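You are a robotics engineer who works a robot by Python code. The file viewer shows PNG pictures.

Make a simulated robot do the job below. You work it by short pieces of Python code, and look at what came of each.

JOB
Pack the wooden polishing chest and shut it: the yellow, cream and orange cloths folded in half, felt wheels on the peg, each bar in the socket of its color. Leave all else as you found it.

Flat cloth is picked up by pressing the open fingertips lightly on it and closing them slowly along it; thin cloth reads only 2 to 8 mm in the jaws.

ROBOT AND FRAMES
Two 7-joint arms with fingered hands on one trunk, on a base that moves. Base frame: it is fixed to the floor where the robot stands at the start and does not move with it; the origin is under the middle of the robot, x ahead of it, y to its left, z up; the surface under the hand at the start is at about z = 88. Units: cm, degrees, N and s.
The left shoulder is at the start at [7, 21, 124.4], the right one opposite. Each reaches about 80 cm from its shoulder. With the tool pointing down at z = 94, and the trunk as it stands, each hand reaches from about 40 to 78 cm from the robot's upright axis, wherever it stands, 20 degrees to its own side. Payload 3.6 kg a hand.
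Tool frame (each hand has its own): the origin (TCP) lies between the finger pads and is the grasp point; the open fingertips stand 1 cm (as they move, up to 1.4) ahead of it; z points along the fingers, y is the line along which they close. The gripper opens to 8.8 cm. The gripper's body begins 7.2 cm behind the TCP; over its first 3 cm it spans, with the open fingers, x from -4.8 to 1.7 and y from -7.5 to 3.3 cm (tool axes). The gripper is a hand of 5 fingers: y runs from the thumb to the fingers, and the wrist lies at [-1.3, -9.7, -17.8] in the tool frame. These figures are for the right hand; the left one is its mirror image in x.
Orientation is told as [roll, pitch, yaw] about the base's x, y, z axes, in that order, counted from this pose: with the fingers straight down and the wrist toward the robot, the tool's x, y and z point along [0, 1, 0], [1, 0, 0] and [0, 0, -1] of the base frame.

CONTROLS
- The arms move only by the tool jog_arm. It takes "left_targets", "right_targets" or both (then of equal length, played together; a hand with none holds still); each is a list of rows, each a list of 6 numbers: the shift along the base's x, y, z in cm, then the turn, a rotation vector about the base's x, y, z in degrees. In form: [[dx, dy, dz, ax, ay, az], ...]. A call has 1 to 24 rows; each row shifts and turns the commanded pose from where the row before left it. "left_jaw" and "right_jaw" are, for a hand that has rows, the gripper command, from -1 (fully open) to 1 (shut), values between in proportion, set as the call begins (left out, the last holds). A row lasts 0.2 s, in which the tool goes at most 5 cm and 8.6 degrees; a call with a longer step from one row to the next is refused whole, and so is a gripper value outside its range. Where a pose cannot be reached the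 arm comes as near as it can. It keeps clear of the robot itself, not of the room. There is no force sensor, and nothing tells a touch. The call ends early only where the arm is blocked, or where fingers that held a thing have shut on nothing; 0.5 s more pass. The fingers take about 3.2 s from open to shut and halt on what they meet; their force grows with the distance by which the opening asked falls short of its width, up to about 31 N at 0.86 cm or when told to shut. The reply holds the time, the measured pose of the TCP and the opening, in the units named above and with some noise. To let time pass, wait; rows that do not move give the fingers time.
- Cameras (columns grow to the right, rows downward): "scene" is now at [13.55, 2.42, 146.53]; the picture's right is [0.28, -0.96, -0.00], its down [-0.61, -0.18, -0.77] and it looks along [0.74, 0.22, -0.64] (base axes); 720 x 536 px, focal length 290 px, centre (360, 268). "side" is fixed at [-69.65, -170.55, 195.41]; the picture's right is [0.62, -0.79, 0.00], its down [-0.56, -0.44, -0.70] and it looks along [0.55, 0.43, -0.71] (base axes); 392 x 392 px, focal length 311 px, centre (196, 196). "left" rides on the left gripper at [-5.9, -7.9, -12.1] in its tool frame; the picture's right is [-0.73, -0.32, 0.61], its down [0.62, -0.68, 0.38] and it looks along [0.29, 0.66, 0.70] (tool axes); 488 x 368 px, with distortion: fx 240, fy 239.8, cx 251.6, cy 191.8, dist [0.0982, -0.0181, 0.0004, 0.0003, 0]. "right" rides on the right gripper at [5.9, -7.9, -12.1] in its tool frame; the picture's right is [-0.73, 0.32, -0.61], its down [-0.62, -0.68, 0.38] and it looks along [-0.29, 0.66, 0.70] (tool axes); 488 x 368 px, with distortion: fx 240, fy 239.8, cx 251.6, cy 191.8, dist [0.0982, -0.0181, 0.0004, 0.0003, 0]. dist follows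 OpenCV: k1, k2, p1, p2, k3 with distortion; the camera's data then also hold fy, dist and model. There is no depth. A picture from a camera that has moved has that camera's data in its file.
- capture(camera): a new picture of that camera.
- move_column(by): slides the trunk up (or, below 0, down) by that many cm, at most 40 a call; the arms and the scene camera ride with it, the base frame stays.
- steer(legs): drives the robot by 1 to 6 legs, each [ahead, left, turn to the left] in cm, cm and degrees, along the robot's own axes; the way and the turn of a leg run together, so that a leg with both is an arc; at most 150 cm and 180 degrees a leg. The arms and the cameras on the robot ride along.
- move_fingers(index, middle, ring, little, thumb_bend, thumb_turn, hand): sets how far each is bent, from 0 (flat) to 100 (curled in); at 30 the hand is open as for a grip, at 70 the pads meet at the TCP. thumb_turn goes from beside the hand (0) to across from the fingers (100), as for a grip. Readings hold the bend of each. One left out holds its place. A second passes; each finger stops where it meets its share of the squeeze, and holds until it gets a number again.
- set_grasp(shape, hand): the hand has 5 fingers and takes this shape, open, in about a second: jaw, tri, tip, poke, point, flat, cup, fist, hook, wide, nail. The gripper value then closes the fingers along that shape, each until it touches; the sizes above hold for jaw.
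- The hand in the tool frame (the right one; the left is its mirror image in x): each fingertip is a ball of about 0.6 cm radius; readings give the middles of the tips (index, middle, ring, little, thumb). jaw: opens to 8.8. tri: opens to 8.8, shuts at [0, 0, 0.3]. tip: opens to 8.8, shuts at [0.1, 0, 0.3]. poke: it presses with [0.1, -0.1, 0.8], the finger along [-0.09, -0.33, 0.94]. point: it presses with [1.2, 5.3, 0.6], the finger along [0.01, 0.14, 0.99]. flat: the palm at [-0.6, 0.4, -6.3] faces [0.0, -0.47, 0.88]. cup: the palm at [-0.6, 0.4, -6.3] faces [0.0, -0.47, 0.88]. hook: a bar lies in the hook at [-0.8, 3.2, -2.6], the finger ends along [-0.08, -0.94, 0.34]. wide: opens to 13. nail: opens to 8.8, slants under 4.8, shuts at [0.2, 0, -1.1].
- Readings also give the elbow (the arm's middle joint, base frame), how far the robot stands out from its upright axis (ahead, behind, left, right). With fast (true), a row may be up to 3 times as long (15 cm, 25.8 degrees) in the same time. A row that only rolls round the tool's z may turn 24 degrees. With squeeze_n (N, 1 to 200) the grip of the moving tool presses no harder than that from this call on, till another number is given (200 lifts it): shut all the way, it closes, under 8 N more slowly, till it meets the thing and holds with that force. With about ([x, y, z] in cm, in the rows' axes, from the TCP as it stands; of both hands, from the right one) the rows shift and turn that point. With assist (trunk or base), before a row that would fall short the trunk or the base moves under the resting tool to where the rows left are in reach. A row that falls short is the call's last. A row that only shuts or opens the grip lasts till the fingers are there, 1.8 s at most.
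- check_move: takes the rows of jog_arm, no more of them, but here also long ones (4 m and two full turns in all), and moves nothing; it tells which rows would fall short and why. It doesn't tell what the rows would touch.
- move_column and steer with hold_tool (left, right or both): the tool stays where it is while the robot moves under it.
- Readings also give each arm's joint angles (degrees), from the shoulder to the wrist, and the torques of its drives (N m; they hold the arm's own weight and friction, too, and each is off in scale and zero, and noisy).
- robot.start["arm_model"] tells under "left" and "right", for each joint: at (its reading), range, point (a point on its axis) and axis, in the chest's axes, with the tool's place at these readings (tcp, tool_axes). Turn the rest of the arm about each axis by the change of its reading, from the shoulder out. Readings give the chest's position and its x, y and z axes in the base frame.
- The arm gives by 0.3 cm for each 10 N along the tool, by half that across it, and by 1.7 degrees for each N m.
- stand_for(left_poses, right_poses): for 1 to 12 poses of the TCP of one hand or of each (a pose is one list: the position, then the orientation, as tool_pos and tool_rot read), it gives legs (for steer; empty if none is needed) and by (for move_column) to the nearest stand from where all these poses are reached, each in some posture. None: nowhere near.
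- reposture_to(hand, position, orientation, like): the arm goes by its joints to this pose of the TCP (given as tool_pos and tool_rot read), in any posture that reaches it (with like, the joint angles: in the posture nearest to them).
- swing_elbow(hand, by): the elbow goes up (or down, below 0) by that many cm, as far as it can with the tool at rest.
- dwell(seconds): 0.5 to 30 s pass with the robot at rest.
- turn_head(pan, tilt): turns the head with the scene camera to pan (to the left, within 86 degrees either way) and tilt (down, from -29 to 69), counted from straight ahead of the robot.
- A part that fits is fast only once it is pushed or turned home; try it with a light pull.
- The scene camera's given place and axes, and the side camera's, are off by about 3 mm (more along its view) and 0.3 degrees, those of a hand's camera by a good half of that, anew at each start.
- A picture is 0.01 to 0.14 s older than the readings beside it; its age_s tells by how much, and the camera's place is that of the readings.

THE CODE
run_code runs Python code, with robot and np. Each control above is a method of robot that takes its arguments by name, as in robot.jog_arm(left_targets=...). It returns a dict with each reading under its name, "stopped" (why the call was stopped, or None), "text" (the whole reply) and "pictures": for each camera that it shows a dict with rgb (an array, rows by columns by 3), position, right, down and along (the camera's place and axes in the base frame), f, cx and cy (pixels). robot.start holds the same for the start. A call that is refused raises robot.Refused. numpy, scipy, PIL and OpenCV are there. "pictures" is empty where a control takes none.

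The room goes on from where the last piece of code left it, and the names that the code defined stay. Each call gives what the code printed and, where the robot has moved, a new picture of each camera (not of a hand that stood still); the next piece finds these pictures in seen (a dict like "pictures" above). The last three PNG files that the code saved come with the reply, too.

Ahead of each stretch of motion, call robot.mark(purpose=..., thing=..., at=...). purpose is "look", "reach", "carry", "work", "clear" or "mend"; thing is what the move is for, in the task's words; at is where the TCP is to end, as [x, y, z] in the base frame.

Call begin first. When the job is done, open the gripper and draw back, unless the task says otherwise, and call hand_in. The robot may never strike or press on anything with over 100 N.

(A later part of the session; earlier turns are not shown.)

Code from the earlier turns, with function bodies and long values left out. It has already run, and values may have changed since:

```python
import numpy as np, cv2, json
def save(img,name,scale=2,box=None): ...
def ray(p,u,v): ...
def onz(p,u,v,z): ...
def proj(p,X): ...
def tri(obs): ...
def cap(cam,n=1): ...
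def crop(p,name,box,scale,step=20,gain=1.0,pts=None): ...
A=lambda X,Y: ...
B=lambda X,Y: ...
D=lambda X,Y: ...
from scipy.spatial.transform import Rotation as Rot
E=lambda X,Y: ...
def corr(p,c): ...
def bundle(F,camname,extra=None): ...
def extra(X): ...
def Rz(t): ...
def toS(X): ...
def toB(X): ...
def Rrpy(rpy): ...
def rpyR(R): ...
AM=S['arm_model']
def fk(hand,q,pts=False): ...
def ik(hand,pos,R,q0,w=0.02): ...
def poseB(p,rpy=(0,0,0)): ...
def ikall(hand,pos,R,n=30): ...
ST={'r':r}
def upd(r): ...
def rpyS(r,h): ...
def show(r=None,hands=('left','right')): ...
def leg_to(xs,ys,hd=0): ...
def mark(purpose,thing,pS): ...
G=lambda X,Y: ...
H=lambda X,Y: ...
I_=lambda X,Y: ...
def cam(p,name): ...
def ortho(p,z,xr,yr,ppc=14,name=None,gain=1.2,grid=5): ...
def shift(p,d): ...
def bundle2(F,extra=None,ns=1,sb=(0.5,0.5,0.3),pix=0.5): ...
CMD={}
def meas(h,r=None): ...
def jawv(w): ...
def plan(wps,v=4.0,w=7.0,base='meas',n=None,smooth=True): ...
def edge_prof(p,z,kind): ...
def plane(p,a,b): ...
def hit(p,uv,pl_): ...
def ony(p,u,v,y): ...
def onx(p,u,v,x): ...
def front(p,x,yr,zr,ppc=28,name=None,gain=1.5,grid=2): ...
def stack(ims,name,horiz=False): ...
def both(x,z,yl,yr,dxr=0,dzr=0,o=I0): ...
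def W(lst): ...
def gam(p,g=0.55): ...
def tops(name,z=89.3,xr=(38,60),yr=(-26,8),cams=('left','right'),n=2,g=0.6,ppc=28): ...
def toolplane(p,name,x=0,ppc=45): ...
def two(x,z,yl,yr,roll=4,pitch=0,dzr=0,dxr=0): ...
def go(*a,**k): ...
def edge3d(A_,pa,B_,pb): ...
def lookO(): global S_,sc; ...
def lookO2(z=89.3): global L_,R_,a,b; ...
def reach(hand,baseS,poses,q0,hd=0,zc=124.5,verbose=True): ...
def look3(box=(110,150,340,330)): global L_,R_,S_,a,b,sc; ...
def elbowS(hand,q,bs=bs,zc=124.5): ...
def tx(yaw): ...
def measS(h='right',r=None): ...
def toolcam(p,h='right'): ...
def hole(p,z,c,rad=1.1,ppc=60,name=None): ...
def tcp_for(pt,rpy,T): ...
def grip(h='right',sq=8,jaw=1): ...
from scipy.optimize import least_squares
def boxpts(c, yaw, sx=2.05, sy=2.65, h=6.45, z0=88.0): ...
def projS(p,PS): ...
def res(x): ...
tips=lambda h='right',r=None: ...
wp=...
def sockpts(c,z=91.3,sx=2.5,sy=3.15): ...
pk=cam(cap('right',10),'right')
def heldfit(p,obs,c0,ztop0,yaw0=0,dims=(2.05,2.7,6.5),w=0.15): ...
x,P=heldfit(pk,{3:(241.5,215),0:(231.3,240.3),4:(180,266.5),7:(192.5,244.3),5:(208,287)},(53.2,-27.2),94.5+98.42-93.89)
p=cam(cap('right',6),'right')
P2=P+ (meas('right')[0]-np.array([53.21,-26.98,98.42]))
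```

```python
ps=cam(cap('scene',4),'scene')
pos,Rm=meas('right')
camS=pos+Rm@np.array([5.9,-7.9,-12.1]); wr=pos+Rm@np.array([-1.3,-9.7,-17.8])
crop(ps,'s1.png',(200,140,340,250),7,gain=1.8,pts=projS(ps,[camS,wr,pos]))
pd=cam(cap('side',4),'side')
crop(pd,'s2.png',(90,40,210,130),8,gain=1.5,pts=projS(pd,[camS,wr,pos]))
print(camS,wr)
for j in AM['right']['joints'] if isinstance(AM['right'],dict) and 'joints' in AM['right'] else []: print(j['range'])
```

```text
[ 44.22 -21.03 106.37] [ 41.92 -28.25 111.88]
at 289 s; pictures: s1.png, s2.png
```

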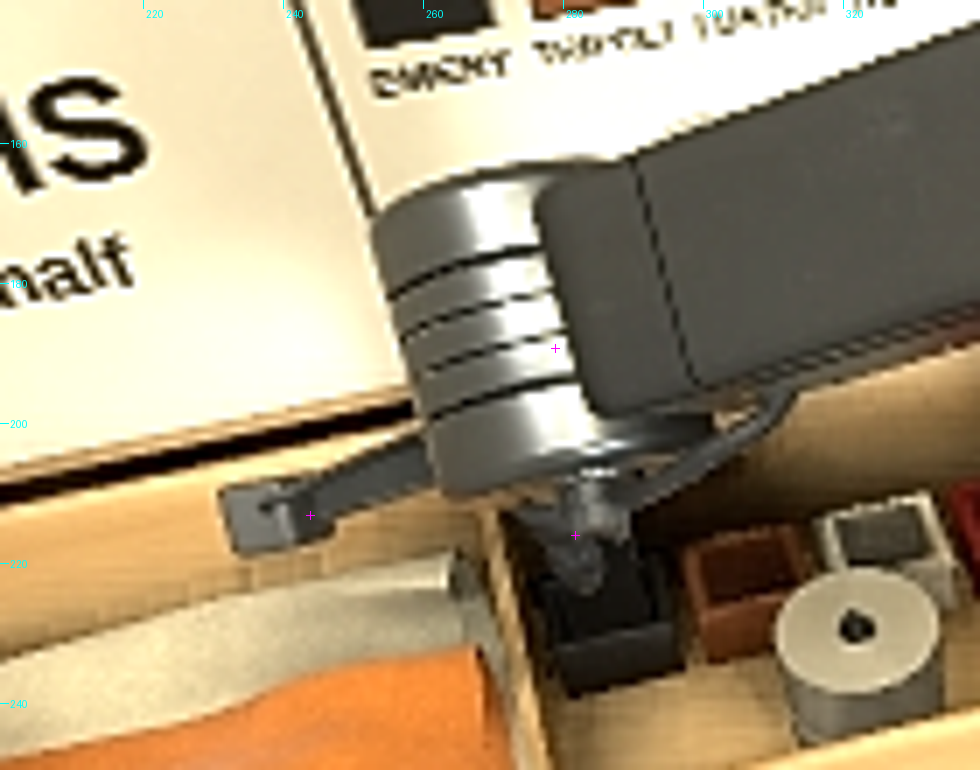

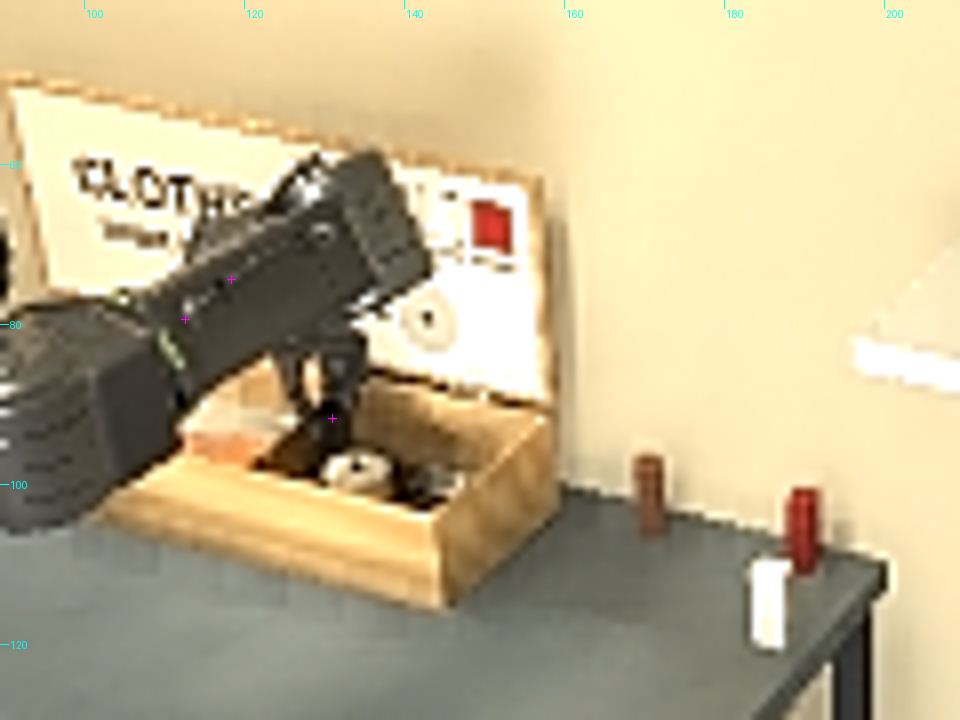

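```python
HM={'cam':((6.2,-8.55,-12.8),2.0),'stalk':((3.0,-8.0,-14),1.2),'wrist':((-1.3,-9.7,-17.8),5.5),
 'kn_i':((0.8,3.8,-2.0),0.75),'kn_m':((-0.8,3.8,-2.0),0.75),'mcp_i':((0.9,2.3,-7),1.1),'mcp_l':((-3.8,2.3,-7),1.0),
 'kn_r':((-2.3,3.0,-3.6),0.75),'kn_l':((-3.7,2.6,-4.2),0.75),'lit':((-3.0,-0.7,-5.6),0.7),'th':((0.2,-3.4,-3.5),1.2),'thb':((0.5,-5.5,-8.5),1.8),'heel':((-3.3,-6,-9.5),1.6)}
OB={'lid':((58.6,-45.7,96.9),(60,6.1,116)),'wall':((62.3,-200,0),(70,100,300)),'back':((57.95,-45.7,88),(58.5,6.1,96.4)),'rwall':((39.9,-45.7,88),(58.5,-45.0,96.4)),
    'wheels':((42.9,-37.2,88),(48.1,-32,96.2))}
def clear(pos,R,top=4,verbose=True,extra={}):
    out=[]
    for k,(c,r_) in HM.items():
        X=np.array(pos)+R@np.array(c)
        for o,(lo,hi) in {**OB,**extra}.items():
            d=np.linalg.norm(np.maximum(0,np.maximum(np.array(lo)-X,X-np.array(hi))))-r_
            out.append((round(d,2),k,o))
    out.sort()
    if verbose: print('     ',out[:top])
    return out
q0=ST['r']['right_joint angles']; bS=(-10.5,-26.57)
for rs in [(0,-5,0),(10,-5,8),(-10,-5,8),(-15,-7,8),(15,-7,8),(12,-8,12),(-12,-8,12),(-18,-8,10),(18,-8,10)]:
    Rs=Rrpy(rs); Rp=Rz(-66.7)@Rs
    print('socket rpy',rs,'pick rpy',rpyR(Rp).round(0),'toolz',Rp[:,2].round(2))
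    clear((58.5,-54.7,93.9),Rp,3); clear((53.2,-32.17,95.0),Rs,3)
```

```text
socket rpy (0, -5, 0) pick rpy [  0.  -5. -67.] toolz [ 0.03 -0.08 -1.  ]
      [(np.float64(-1.62), 'cam', 'lid'), (np.float64(-0.22), 'stalk', 'lid'), (np.float64(-0.08), 'cam', 'wall')]
      [(np.float64(0.72), 'kn_i', 'back'), (np.float64(0.72), 'kn_m', 'back'), (np.float64(1.04), 'kn_i', 'lid')]
socket rpy (10, -5, 8) pick rpy [ 10.  -5. -59.] toolz [ 0.19  0.02 -0.98]
      [(np.float64(-0.17), 'cam', 'lid'), (np.float64(0.8), 'kn_i', 'wall'), (np.float64(2.11), 'mcp_i', 'wall')]
      [(np.float64(0.5), 'kn_m', 'back'), (np.float64(0.87), 'kn_i', 'back'), (np.float64(0.9), 'kn_m', 'lid')]
socket rpy (-10, -5, 8) pick rpy [-10.  -5. -59.] toolz [-0.1  -0.16 -0.98]
      [(np.float64(-1.33), 'cam', 'lid'), (np.float64(-1.12), 'wrist', 'lid'), (np.float64(-0.96), 'stalk', 'lid')]
      [(np.float64(0.77), 'kn_i', 'back'), (np.float64(0.77), 'kn_m', 'back'), (np.float64(1.02), 'kn_m', 'lid')]
socket rpy (-15, -7, 8) pick rpy [-15.  -7. -59.] toolz [-0.16 -0.24 -0.96]
      [(np.float64(-2.15), 'wrist', 'lid'), (np.float64(-1.2), 'stalk', 'lid'), (np.float64(-1.06), 'cam', 'wall')]
      [(np.float64(0.85), 'kn_i', 'back'), (np.float64(0.91), 'th', 'wheels'), (np.float64(0.96), 'kn_m', 'back')]
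socket rpy (15, -7, 8) pick rpy [ 15.  -7. -59.] toolz [ 0.28  0.03 -0.96]
      [(np.float64(1.01), 'kn_i', 'wall'), (np.float64(1.11), 'cam', 'lid'), (np.float64(2.3), 'kn_m', 'wall')]
      [(np.float64(0.55), 'kn_m', 'back'), (np.float64(0.94), 'kn_m', 'lid'), (np.float64(1.02), 'kn_i', 'back')]
socket rpy (12, -8, 12) pick rpy [ 12.  -8. -55.] toolz [ 0.25  0.01 -0.97]
      [(np.float64(0.75), 'kn_i', 'wall'), (np.float64(1.33), 'cam', 'lid'), (np.float64(2.0), 'kn_m', 'wall')]
      [(np.float64(0.64), 'kn_m', 'back'), (np.float64(0.96), 'kn_m', 'lid'), (np.float64(1.08), 'th', 'wheels')]
socket rpy (-12, -8, 12) pick rpy [-12.  -8. -55.] toolz [-0.09 -0.23 -0.97]
      [(np.float64(-2.0), 'cam', 'lid'), (np.float64(-0.41), 'wrist', 'lid'), (np.float64(-0.24), 'stalk', 'lid')]
      [(np.float64(0.83), 'th', 'wheels'), (np.float64(1.03), 'kn_m', 'back'), (np.float64(1.05), 'kn_i', 'back')]
socket rpy (-18, -8, 10) pick rpy [-18.  -8. -57.] toolz [-0.19 -0.28 -0.94]
      [(np.float64(-2.37), 'wrist', 'lid'), (np.float64(-1.2), 'stalk', 'lid'), (np.float64(-1.0), 'cam', 'wall')]
      [(np.float64(0.76), 'th', 'wheels'), (np.float64(0.94), 'kn_i', 'back'), (np.float64(1.07), 'kn_m', 'back')]
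socket rpy (18, -8, 10) pick rpy [ 18.  -8. -57.] toolz [ 0.33  0.06 -0.94]
      [(np.float64(1.03), 'kn_i', 'wall'), (np.float64(2.2), 'cam', 'lid'), (np.float64(2.26), 'kn_m', 'wall')]
      [(np.float64(0.54), 'kn_m', 'back'), (np.float64(0.93), 'kn_m', 'lid'), (np.float64(1.04), 'th', 'wheels')]
at 289 s; pictures: none, as the robot has not moved
```

```python
Rs_b=Rrpy((16,-7,8)); Rp_b=Rz(-66.7)@Rs_b
print(rpyR(Rp_b))
```

```text
[ 16.   -7.  -58.7]
at 289 s; pictures: none, as the robot has not moved
```

```python
def pathclear(wp,n,base='meas',h='right',extra={}):
    rows,end,path=plan(wp,4.0,7.0,base,n,True); Pp,Rs=path[h]
    for i in range(len(Pp)):
        o=clear(Pp[i],Rs[i].as_matrix(),verbose=False,extra=extra)[:2]
        print(i,Pp[i].round(1),rpyR(Rs[i].as_matrix()).round(0),[(float(a),b,c) for a,b,c in o])
wp={'right':[((52.7,-27.0,98.0),(0,-5,0)),((52.0,-33,101.5),(4,-5,-12)),((53.5,-48,101.0),(13,-7,-45)),((57.3,-54.5,98.3),Rp_b)]}
nn=[2,3,5,4]
pathclear(wp,nn)
go(wp,n=nn,check=True)
```

```text
0 [ 53.2 -26.9  95. ] [ 0. -5.  0.] [(0.75, 'kn_m', 'back'), (0.76, 'kn_i', 'back')]
1 [ 52.9 -26.9  96.6] [ 0. -5.  0.] [(1.3, 'kn_i', 'lid'), (1.3, 'kn_m', 'lid')]
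2 [ 52.7 -27.   98. ] [-0. -5.  0.] [(1.54, 'kn_i', 'lid'), (1.54, 'kn_m', 'lid')]
3 [ 52.4 -28.1  99.5] [ 1. -5. -4.] [(1.79, 'kn_i', 'lid'), (1.9, 'kn_m', 'lid')]
4 [ 52.1 -30.4 100.9] [ 3. -5. -8.] [(2.05, 'kn_i', 'lid'), (2.27, 'kn_m', 'lid')]
5 [ 52.  -33.  101.5] [  4.  -5. -12.] [(2.19, 'kn_i', 'lid'), (2.51, 'kn_m', 'lid')]
6 [ 52.1 -35.7 101.5] [  6.  -6. -19.] [(2.19, 'kn_i', 'lid'), (2.68, 'kn_m', 'lid')]
7 [ 52.3 -39.  101.4] [  7.  -6. -25.] [(2.11, 'kn_i', 'lid'), (2.76, 'kn_m', 'lid')]
8 [ 52.6 -42.4 101.3] [  9.  -7. -32.] [(1.97, 'kn_i', 'lid'), (2.78, 'kn_m', 'lid')]
9 [ 53.  -45.5 101.2] [ 11.  -7. -38.] [(2.29, 'kn_i', 'lid'), (3.74, 'mcp_i', 'lid')]
10 [ 53.5 -48.  101. ] [ 13.  -7. -45.] [(4.39, 'kn_i', 'lid'), (4.86, 'mcp_i', 'lid')]
11 [ 54.1 -50.  100.7] [ 14.  -7. -48.] [(4.87, 'kn_i', 'wall'), (6.0, 'kn_m', 'wall')]
12 [ 55.  -51.8 100. ] [ 14.  -7. -52.] [(4.16, 'kn_i', 'wall'), (5.34, 'kn_m', 'wall')]
13 [ 56.1 -53.3  99.2] [ 15.  -7. -55.] [(3.25, 'kn_i', 'wall'), (4.17, 'cam', 'lid')]
14 [ 57.3 -54.5  98.3] [ 16.  -7. -59.] [(2.24, 'kn_i', 'wall'), (2.52, 'cam', 'lid')]
rows 14 every row is in reach
right fingertips at the last pose, as now bent (base frame): [[69.7, -40.6, 98.2], [68.7, -41.7, 97.8], [65.0, -41.9, 102.7], [64.1, -42.6, 102.8], [67.1, -39.0, 97.7]]
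at 289 s; pictures: scene, side
```

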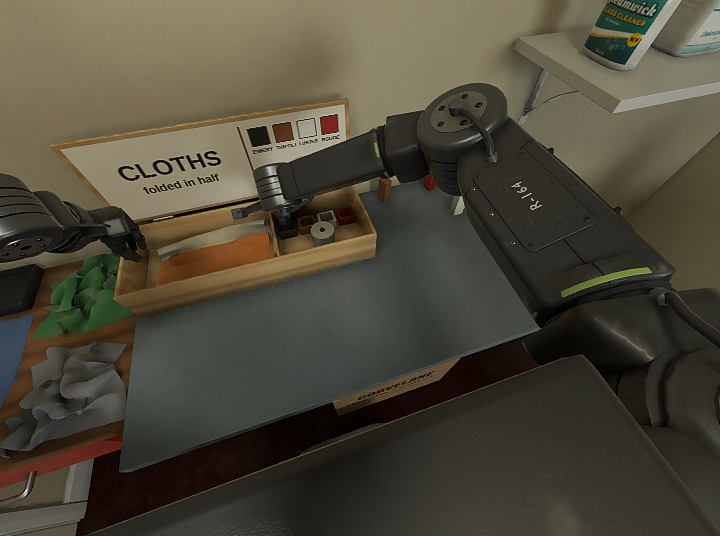

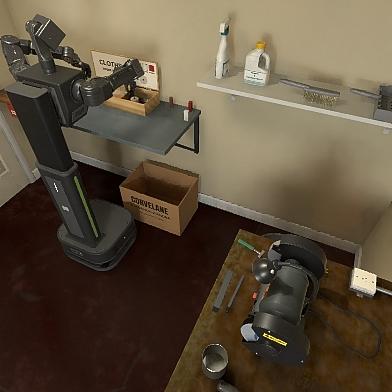

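```python
reach('right',bS,[((57.3,-54.5,98.3),Rp_b),((58.5,-54.7,93.6),Rp_b),((54,-50,104),Rrpy((14,-7,-40))),((53.2,-32.17,94.7),Rs_b)],q0)
mark('clear','black bar',(52.7,-27.0,98.0))
r=go({'right':[((53.0,-26.9,95.03),(0,-5,0.2))]},jaw=jawv(3.1),n=[3],base='meas')
print(r['right_fingertips'])
```

```text
right (57.3, -54.5, 98.3) [ 16.  -7. -59.] err 0.00 margin 15 [  96.   33. -121.   76. -129.   66.  -55.]
   right (58.5, -54.7, 93.6) [ 16.  -7. -59.] err 0.00 margin 19 [  87.   30. -118.   67. -133.   62.  -55.]
   right (54, -50, 104) [ 14.  -7. -40.] err 0.00 margin 17 [ 103.   40. -118.   93. -130.   64.  -67.]
   right (53.2, -32.17, 94.7) [16. -7.  8.] err 0.00 margin 31 [  79.   30. -100.   82. -133.   36. -108.]
t 290.5 stopped None base S [-10.5  -26.57] 0.02 chest z 124.5
  right S [ 53.05 -26.97  94.92] [ 0.1  -5.1   0.12] w 3.08 q [92.3, 10.5, -117.9, 77.4, -129.6, 53.8, -89.3]
     bend [57.0, 56.0, 99.0, 100.0, 57.0, 100.0] tq [14.22, 0.51, 5.46, -1.17, -0.36, -0.01, 0.0]
[[0.65, 2.11, 0.34], [-0.79, 2.18, 0.35], [-2.08, -0.54, -5.05], [-3.13, -0.71, -5.53], [-0.08, -2.26, 0.26]]
at 290 s; pictures: scene, right, side
```

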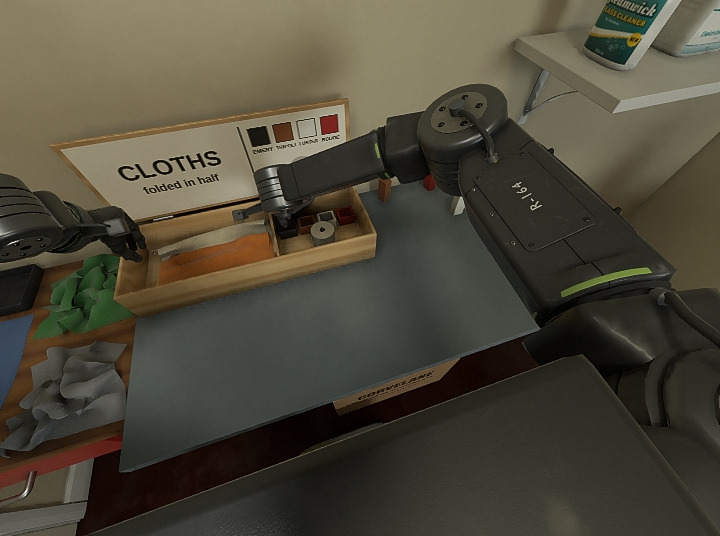

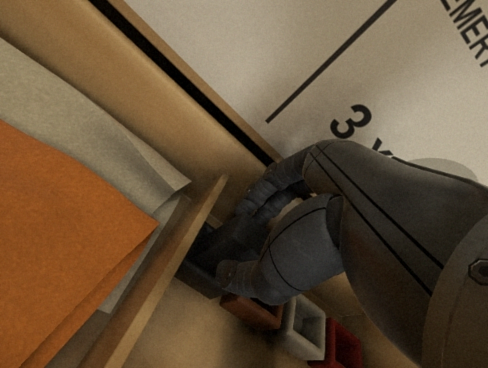

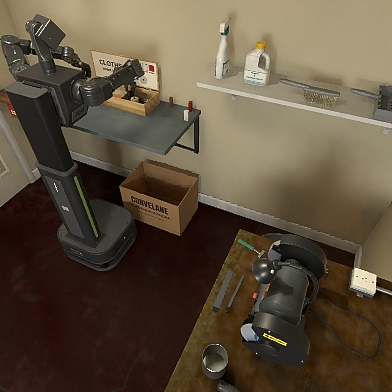

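```python
mark('reach','brown bar',(58.5,-54.7,93.6))
wp={'right':[((52.8,-27.0,98.0),(0,-5,0)),((52.0,-33,101.5),(4,-5,-12)),((53.5,-48,101.0),(13,-7,-45)),((57.3,-54.5,98.3),Rp_b)]}
r=go(wp,n=[2,3,5,4])
pb=cam(cap('right',6),'right')
crop(pb,'r1.png',(130,180,290,320),6,gain=2.0,step=10,pts=projS(pb,boxpts((58.5,-54.7),-66.7,2.05,2.7,6.5)))
```

```text
t 294.5 stopped None base S [-10.5  -26.57] 0.02 chest z 124.59
  right S [ 57.31 -54.48  98.28] [ 15.9   -6.9  -58.38] w 3.24 q [93.7, 35.0, -116.5, 78.4, -132.1, 68.5, -55.6]
     bend [57.0, 56.0, 95.0, 96.0, 55.0, 100.0] tq [13.24, -0.23, 5.52, -1.24, -0.44, 0.19, -0.01]
at 294 s; pictures: scene, right, side, r1.png
```

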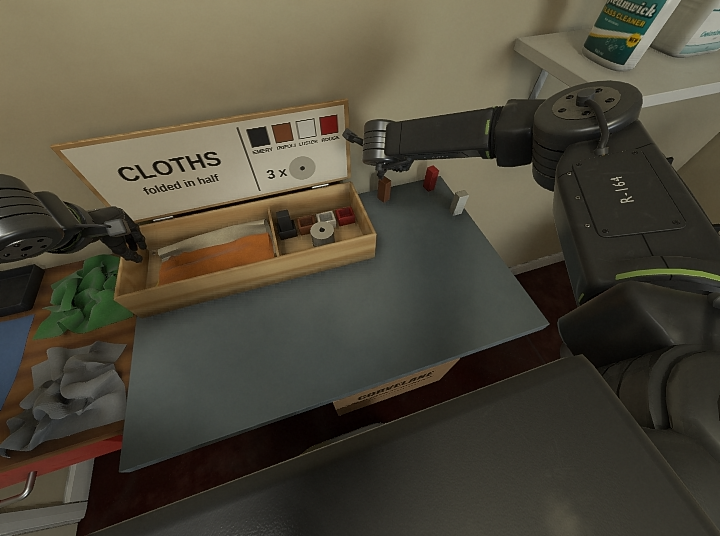

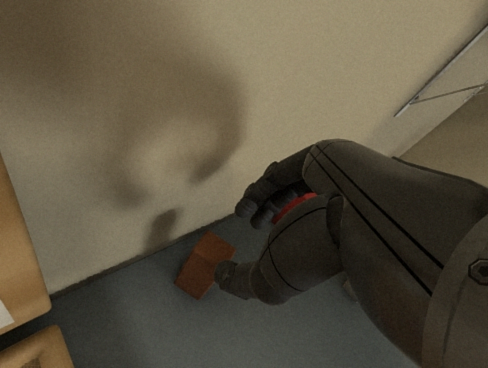

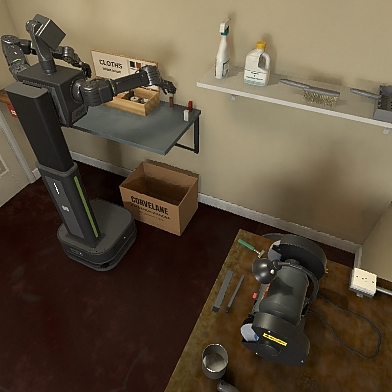

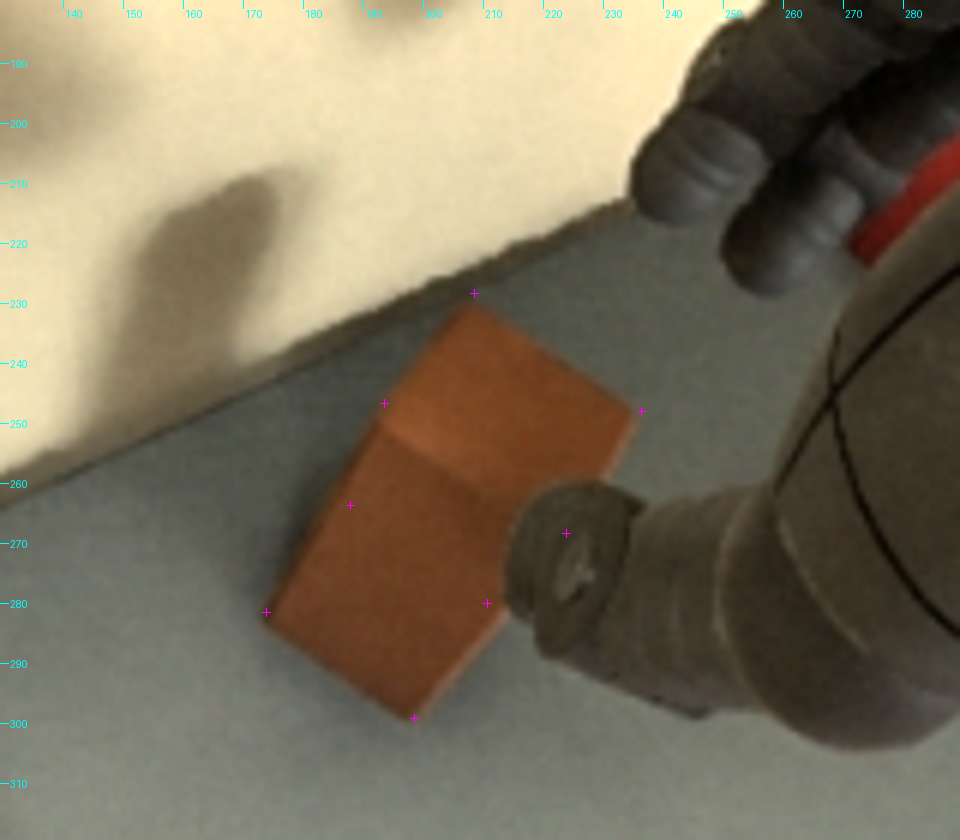

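```python
def standfit(p,obs,x0,free=True):
    def res(x):
        P=boxpts(x[:2],x[2],2.05,2.7,x[3]); uv=projS(p,P)
        return np.concatenate([uv[k]-np.array(obs[k]) for k in obs]+[[(x[3]-6.5)*3]])
    s=least_squares(res,list(x0)+[6.5]); print(s.x,s.fun.round(1)); return s.x
xb=standfit(pb,{0:(192.7,249.3),3:(208.3,229.2),2:(236.3,248.6),4:(173.2,283),5:(197.7,300.2)},(58.5,-54.7,-66.7))
# lid corner and wall
print('wall foot',[toS(onz(pb,u,v,88)) for u,v in [(135,261.5),(234,214.5)]])
crop(pb,'r1.png',(0,130,160,368),4,gain=1.8,step=10,pts=projS(pb,[(58.6,-45.7,96.9),(60,-45.7,96.9),(60,-45.7,102),(58.6,-45.7,100),(58.5,-45.7,96.4)]))
```

```text
[ 58.43 -54.59 -65.74   6.52] [ 0.2 -0.8 -0.5  0.2 -0.3  0.3  0.   0.2  0.6  0.3  0.1]
wall foot [array([ 62.62, -51.28,  88.  ]), array([ 62.81, -63.2 ,  88.  ])]
at 294 s; pictures: r1.png
```

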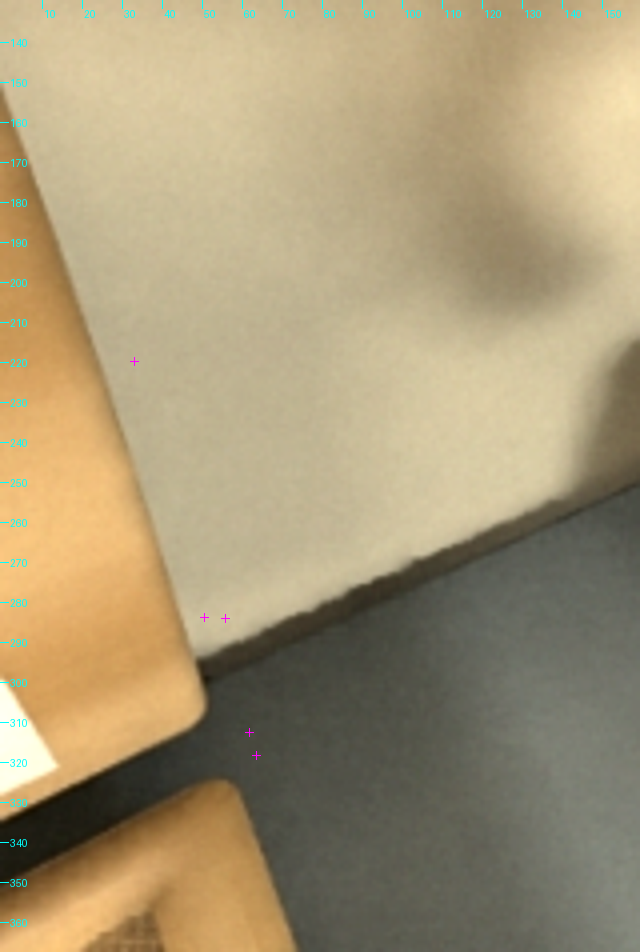

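```python
wp={'right':[((58.15,-54.7,95.8),(16,-7,-59.2)),((58.3,-54.72,93.75),(16,-7,-59.2))]}
r=go(wp,n=[3,2],jaw=jawv(4.0))
p=cam(cap('right',4),'right'); print(tips())
crop(p,'r1.png',(160,170,320,310),6,gain=2.0,step=10,pts=projS(p,np.vstack([boxpts(xb[:2],xb[2],2.05,2.7,6.5),tips()[[0,1,4]]])))
def inbar(c,yaw): return (tips()[[0,1,4]]-np.array([c[0],c[1],94.5]))@Rz(yaw)
print(inbar(xb[:2],xb[2]))
```

```text
t 296.0 stopped None base S [-10.5  -26.57] 0.02 chest z 124.59
  right S [ 58.27 -54.72  93.67] [ 16.1   -7.2  -59.38] w 3.98 q [87.8, 31.3, -117.1, 70.6, -134.5, 64.4, -53.3]
     bend [52.0, 52.0, 95.0, 96.0, 51.0, 100.0] tq [14.44, 1.21, 4.75, -0.77, -0.54, 0.23, 0.03]
[[ 60.25 -56.52  93.86]
 [ 58.97 -57.34  93.49]
 [ 54.88 -55.53  97.38]
 [ 53.86 -55.88  97.69]
 [ 57.03 -52.5   93.13]]
[[ 2.51  0.87 -0.64]
 [ 2.73 -0.64 -1.01]
 [-2.48 -0.42 -1.37]]
at 296 s; pictures: scene, right, side, r1.png
```

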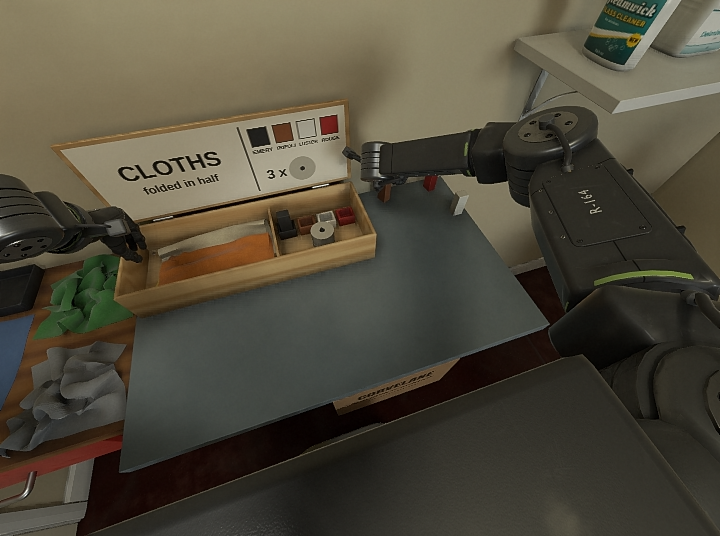

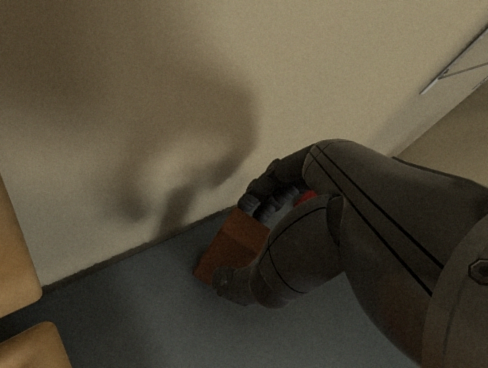

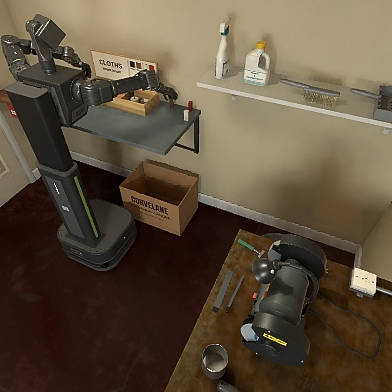

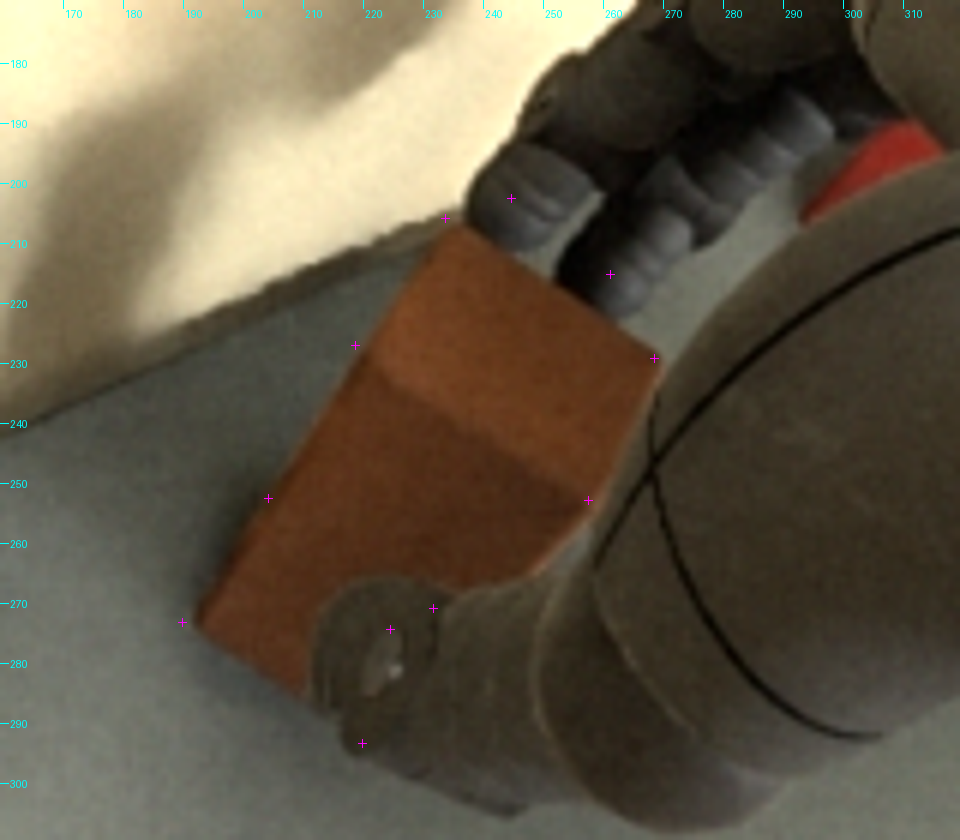

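```python
r=grip('right',sq=10)
p=cam(cap('right',5),'right'); print(inbar(xb[:2],xb[2]))
crop(p,'r1.png',(170,185,290,305),8,gain=2.4,step=10,pts=projS(p,np.vstack([boxpts(xb[:2],xb[2],2.05,2.7,6.5)])))
```

```text
t 298.0 stopped None base S [-10.5  -26.57] 0.02 chest z 124.59
  right S [ 58.25 -54.74  93.72] [ 16.1   -7.2  -59.38] w 1.68 q [87.8, 31.3, -117.1, 70.6, -134.5, 64.4, -53.4]
     bend [62.0, 64.0, 98.0, 100.0, 61.0, 100.0] tq [13.9, 0.39, 4.9, -1.09, -0.42, 0.09, -0.02]
     [[0.69, 1.46, 0.29], [-0.72, 1.26, 0.29], [-2.07, -0.61, -5.13], [-3.03, -0.6, -5.59], [-0.02, -1.65, 0.2]]
[[ 1.43  0.68 -0.68]
 [ 1.43 -0.68 -1.1 ]
 [-1.54 -0.36 -1.18]]
at 298 s; pictures: scene, right, side, r1.png
```

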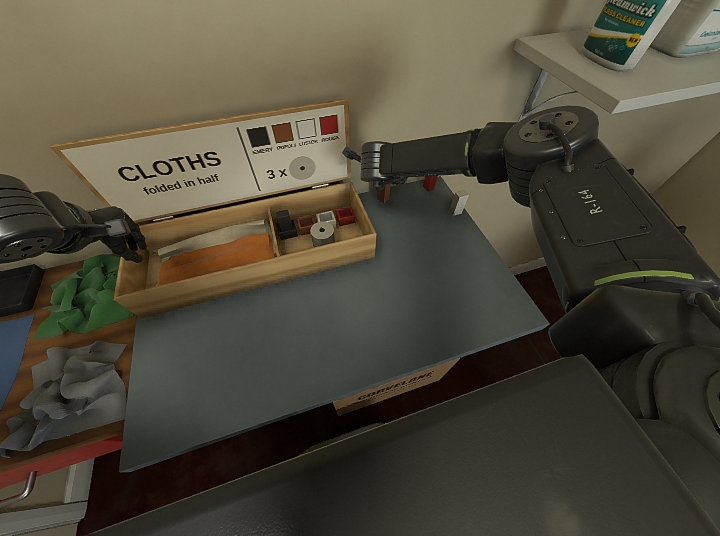

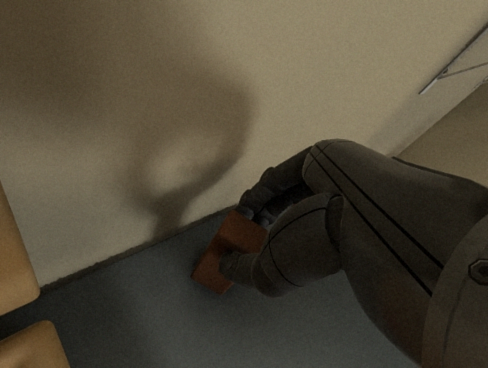

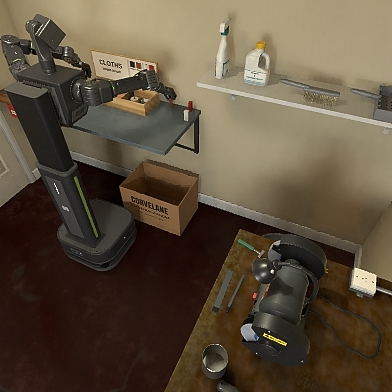

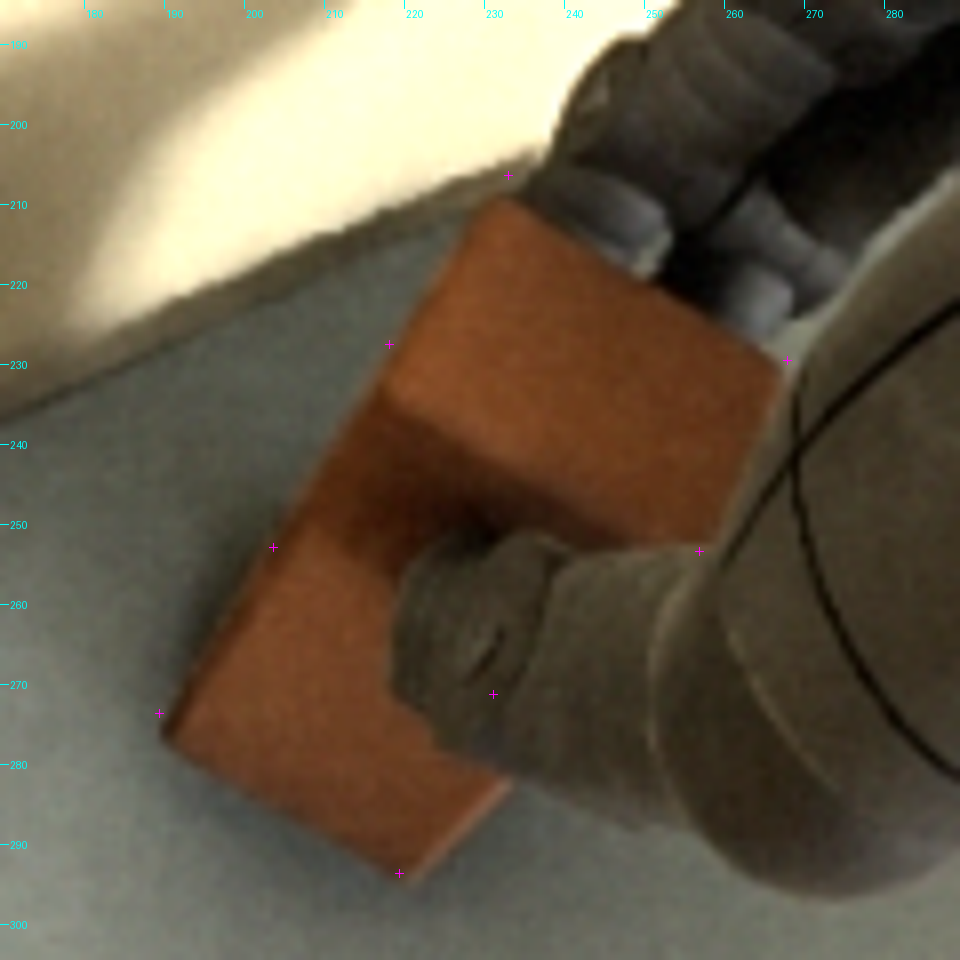

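```python
x,P=heldfit(p,{3:(232,208),2:(268,230.3),0:(217.5,232.8),4:(189.3,276.8),5:(220.7,295.2)},(58.4,-54.6),94.5,yaw0=-63)
def rel(x):
    pos,Rm=meas('right'); Rb=Rot.from_euler('xyz',x[3:6],degrees=True).as_matrix()
    return Rb.T@(pos-x[:3]), Rb.T@Rm
def handfor(rl,top,yaw=0): return np.array(top)+Rz(yaw)@rl[0], Rz(yaw)@rl[1]
rl=rel(x); ph,Rh=handfor(rl,(53.17,-32.22,99.0)); print(ph,rpyR(Rh))
wp={'right':[((57.6,-54.6,98.8),(16,-7,-57)),((54.5,-51.0,103.6),(16,-7,-38)),((53.0,-40,103.6),(16,-7,-12)),(ph+[0,-0.5,3.0],Rh),(ph,Rh)]}
nn=[3,3,4,3,3]
pathclear(wp,nn); go(wp,n=nn,check=True)
```

```text
top [ 58.25 -54.38  94.61] rpy [  0.04  -1.   -62.04] foot [ 58.31 -54.48  88.11] res [-0.5  0.7 -0.   0.2  0.3 -0.6  0.   0.   0.1 -0.2  0.5  0.  -0.1  0.1]
[ 53.47 -32.39  98.11] [16.1  -6.2   2.67]
0 [ 58.3 -54.7  93.7] [ 16.  -7. -59.] [(1.33, 'kn_i', 'wall'), (1.49, 'cam', 'lid')]
1 [ 58.2 -54.7  95.4] [ 16.  -7. -59.] [(1.37, 'kn_i', 'wall'), (1.7, 'cam', 'lid')]
2 [ 57.9 -54.7  97.1] [ 16.  -7. -58.] [(1.57, 'kn_i', 'wall'), (2.06, 'cam', 'lid')]
3 [ 57.6 -54.6  98.8] [ 16.  -7. -57.] [(1.86, 'kn_i', 'wall'), (2.51, 'cam', 'lid')]
4 [ 56.8 -54.  100.8] [ 16.  -7. -51.] [(2.4, 'kn_i', 'wall'), (3.55, 'kn_m', 'wall')]
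5 [ 55.5 -52.6 102.7] [ 16.  -7. -44.] [(3.41, 'kn_i', 'wall'), (4.45, 'kn_m', 'wall')]
6 [ 54.5 -51.  103.6] [ 16.  -7. -38.] [(4.15, 'kn_i', 'wall'), (5.05, 'kn_m', 'wall')]
7 [ 53.9 -48.8 103.6] [ 16.  -7. -32.] [(4.28, 'kn_i', 'lid'), (4.49, 'kn_i', 'wall')]
8 [ 53.5 -45.9 103.6] [ 16.  -7. -25.] [(1.66, 'kn_i', 'lid'), (3.09, 'kn_m', 'lid')]
9 [ 53.1 -42.8 103.6] [ 16.  -7. -18.] [(1.32, 'kn_i', 'lid'), (1.76, 'kn_m', 'lid')]
10 [ 53.  -40.  103.6] [ 16.  -7. -12.] [(1.37, 'kn_i', 'lid'), (1.64, 'kn_m', 'lid')]
11 [ 53.1 -37.1 103.2] [16. -7. -7.] [(1.2, 'kn_i', 'lid'), (1.34, 'kn_m', 'lid')]
12 [ 53.4 -34.3 102.2] [16. -6. -2.] [(0.96, 'kn_i', 'lid'), (0.97, 'kn_m', 'lid')]
13 [ 53.5 -32.9 101.1] [16. -6.  3.] [(0.72, 'kn_m', 'lid'), (0.84, 'kn_i', 'lid')]
14 [ 53.5 -32.6 100.2] [16. -6.  3.] [(0.72, 'kn_m', 'lid'), (0.84, 'kn_i', 'lid')]
15 [ 53.5 -32.5  99.2] [16. -6.  3.] [(0.72, 'kn_m', 'lid'), (0.84, 'kn_i', 'lid')]
16 [ 53.5 -32.4  98.1] [16. -6.  3.] [(0.72, 'kn_m', 'lid'), (0.84, 'kn_i', 'lid')]
rows 16 every row is in reach
right fingertips at the last pose, as now bent (base frame): [[60.6, -18.3, 98.2], [60.9, -19.7, 97.8], [59.3, -23.0, 102.3], [59.6, -24.0, 102.6], [57.8, -19.8, 97.7]]
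at 298 s; pictures: scene, side
```

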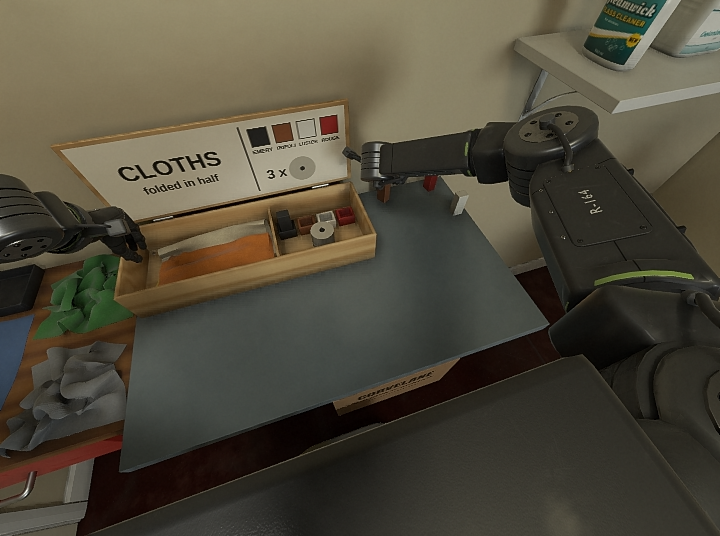

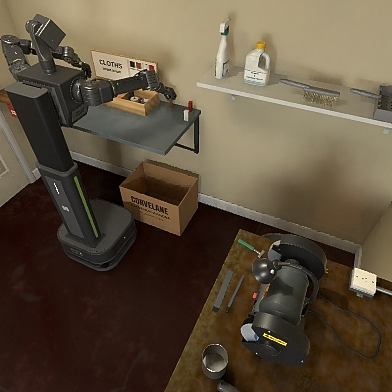

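```python
ph=np.array([53.3,-32.35,98.15]); Rh=Rrpy((16,-6.5,3))
wp={'right':[((57.6,-54.6,98.8),(16,-7,-57)),((54.5,-51.0,103.6),(16,-7,-38)),((52.8,-40,103.6),(16,-7,-12)),(ph+[-0.1,-0.5,3.0],Rh),(ph,Rh)]}
mark('carry','brown bar',(53.3,-32.35,94.7))
r=go(wp,n=nn); print(r['right_fingertips'])
pk=cam(cap('right',10),'right')
crop(pk,'r1.png',(150,195,290,325),7.5,gain=2.6,step=10,pts=projS(pk,np.vstack([sockpts((53.2,-32.17))[:4],sockpts((53.2,-37.2))[:4]])))
```

```text
t 301.7 stopped None base S [-10.5  -26.57] 0.02 chest z 124.56
  right S [ 53.36 -32.25  98.17] [16.2  -6.3   3.12] w 1.64 q [94.3, 28.4, -116.0, 87.8, -131.7, 35.9, -89.5]
     bend [62.0, 64.0, 100.0, 100.0, 61.0, 100.0] tq [13.51, -0.08, 6.55, -0.92, -0.38, -0.15, 0.04]
[[0.69, 1.46, 0.29], [-0.72, 1.26, 0.29], [-2.04, -0.32, -5.46], [-3.09, -0.45, -6.01], [0.14, -1.67, 0.23]]
at 302 s; pictures: scene, right, side, r1.png
```

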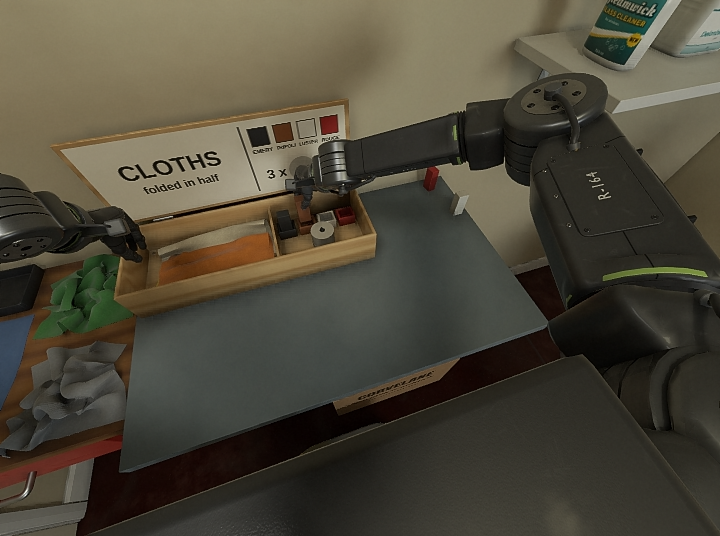

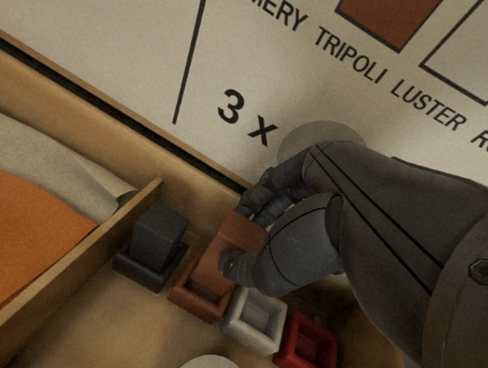

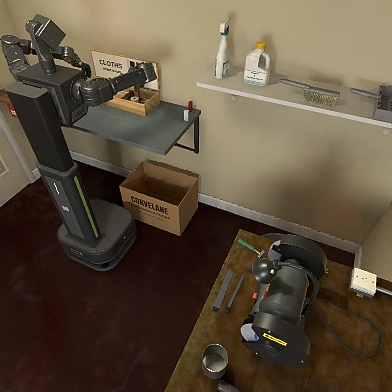

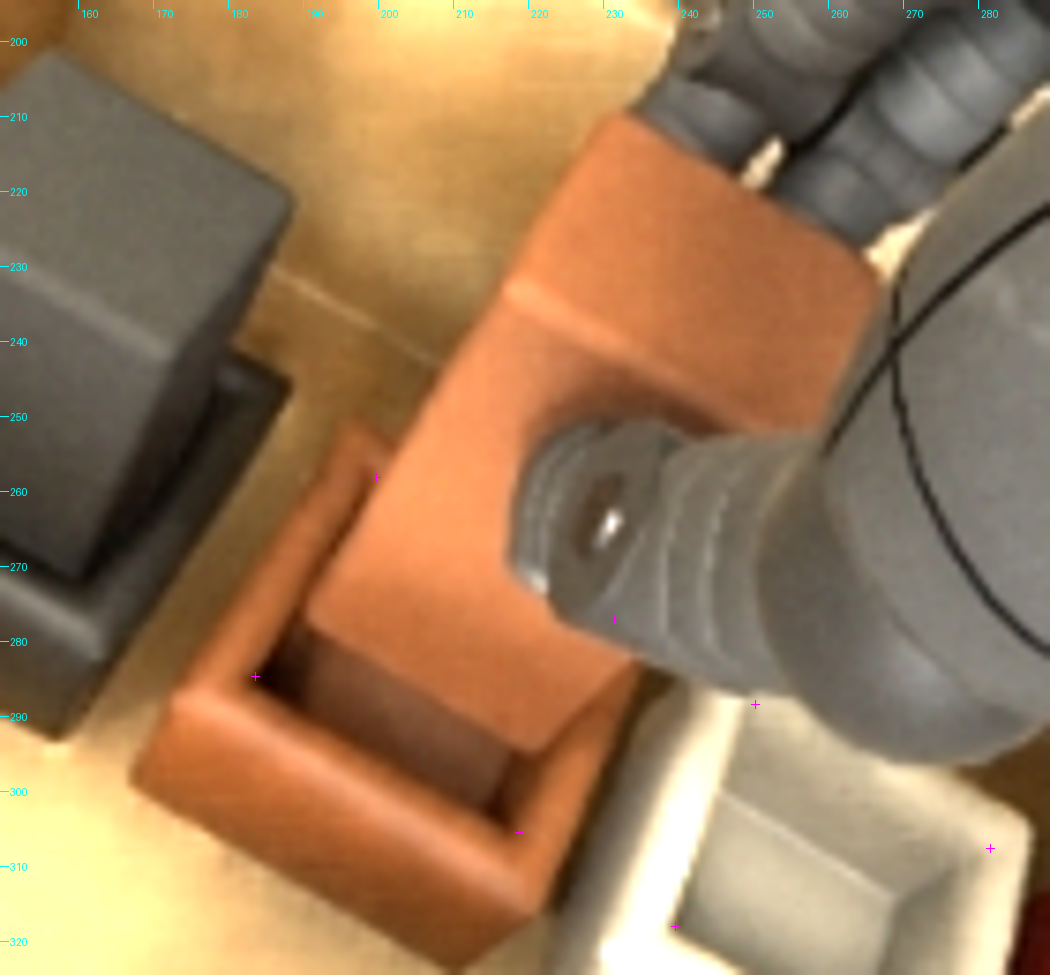

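```python
zt=94.5+98.17-93.72
x,P=heldfit(pk,{3:(231.5,208.3),2:(267.5,230.6),0:(216.5,232.6),4:(189.8,276.8),5:(220.9,295.6)},(53.2,-32.2),zt)
print('foot corners by z',[toS(onz(pk,u,v,zt-6.5)) for u,v in [(189.8,276.8),(220.9,295.6)]])
print('socket front inner corners',[toS(onz(pk,u,v,91.3)) for u,v in [(181.8,285.3),(217.5,307)]])
print('socket outer',[toS(onz(pk,u,v,91.3)) for u,v in [(172,287),(220,316.5),(195.5,250.5)]])
print('black bar top',[toS(onz(pk,u,v,95.4)) for u,v in [(156,200.5),(188.5,220.5),(171.5,242)]])
```

```text
top [ 53.11 -31.95  99.03] rpy [-0.7  -0.39 -0.42] foot [ 53.15 -32.03  92.54] res [-0.4  0.5 -0.   0.2  0.3 -0.5 -0.   0.1  0.1 -0.2  0.4 -0.1 -0.1 -0.1]
foot corners by z [array([ 52.17, -30.68,  92.45]), array([ 52.14, -33.39,  92.45])]
socket front inner corners [array([ 51.85, -30.51,  91.3 ]), array([ 51.81, -33.7 ,  91.3 ])]
socket outer [array([ 51.4 , -29.95,  91.3 ]), array([ 51.32, -34.17,  91.3 ]), array([ 54.86, -29.94,  91.3 ])]
black bar top [array([ 54.36, -25.72,  95.4 ]), array([ 54.28, -28.44,  95.4 ]), array([ 52.19, -28.42,  95.4 ])]
at 302 s; pictures: none, as the robot has not moved
```

```python
c=CMD['right'][0]
r=go({'right':[(c+[-0.03,-0.06,-1.7],Rh),(c+[-0.03,-0.06,-3.5],Rh)]},n=[3,3],base='cmd')
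p=cam(cap('right',6),'right')
crop(p,'r1.png',(150,185,300,325),7,gain=2.6,step=10)
```

```text
t 303.3 stopped None base S [-10.5  -26.57] 0.02 chest z 124.58
  right S [ 53.29 -32.35  94.85] [16.2  -6.4   3.12] w 1.68 q [89.4, 27.6, -115.5, 85.0, -137.0, 34.4, -87.2]
     bend [62.0, 64.0, 100.0, 100.0, 61.0, 100.0] tq [11.02, -0.29, 4.16, -0.28, 0.06, -0.06, -0.1]
at 303 s; pictures: scene, right, side, r1.png
```

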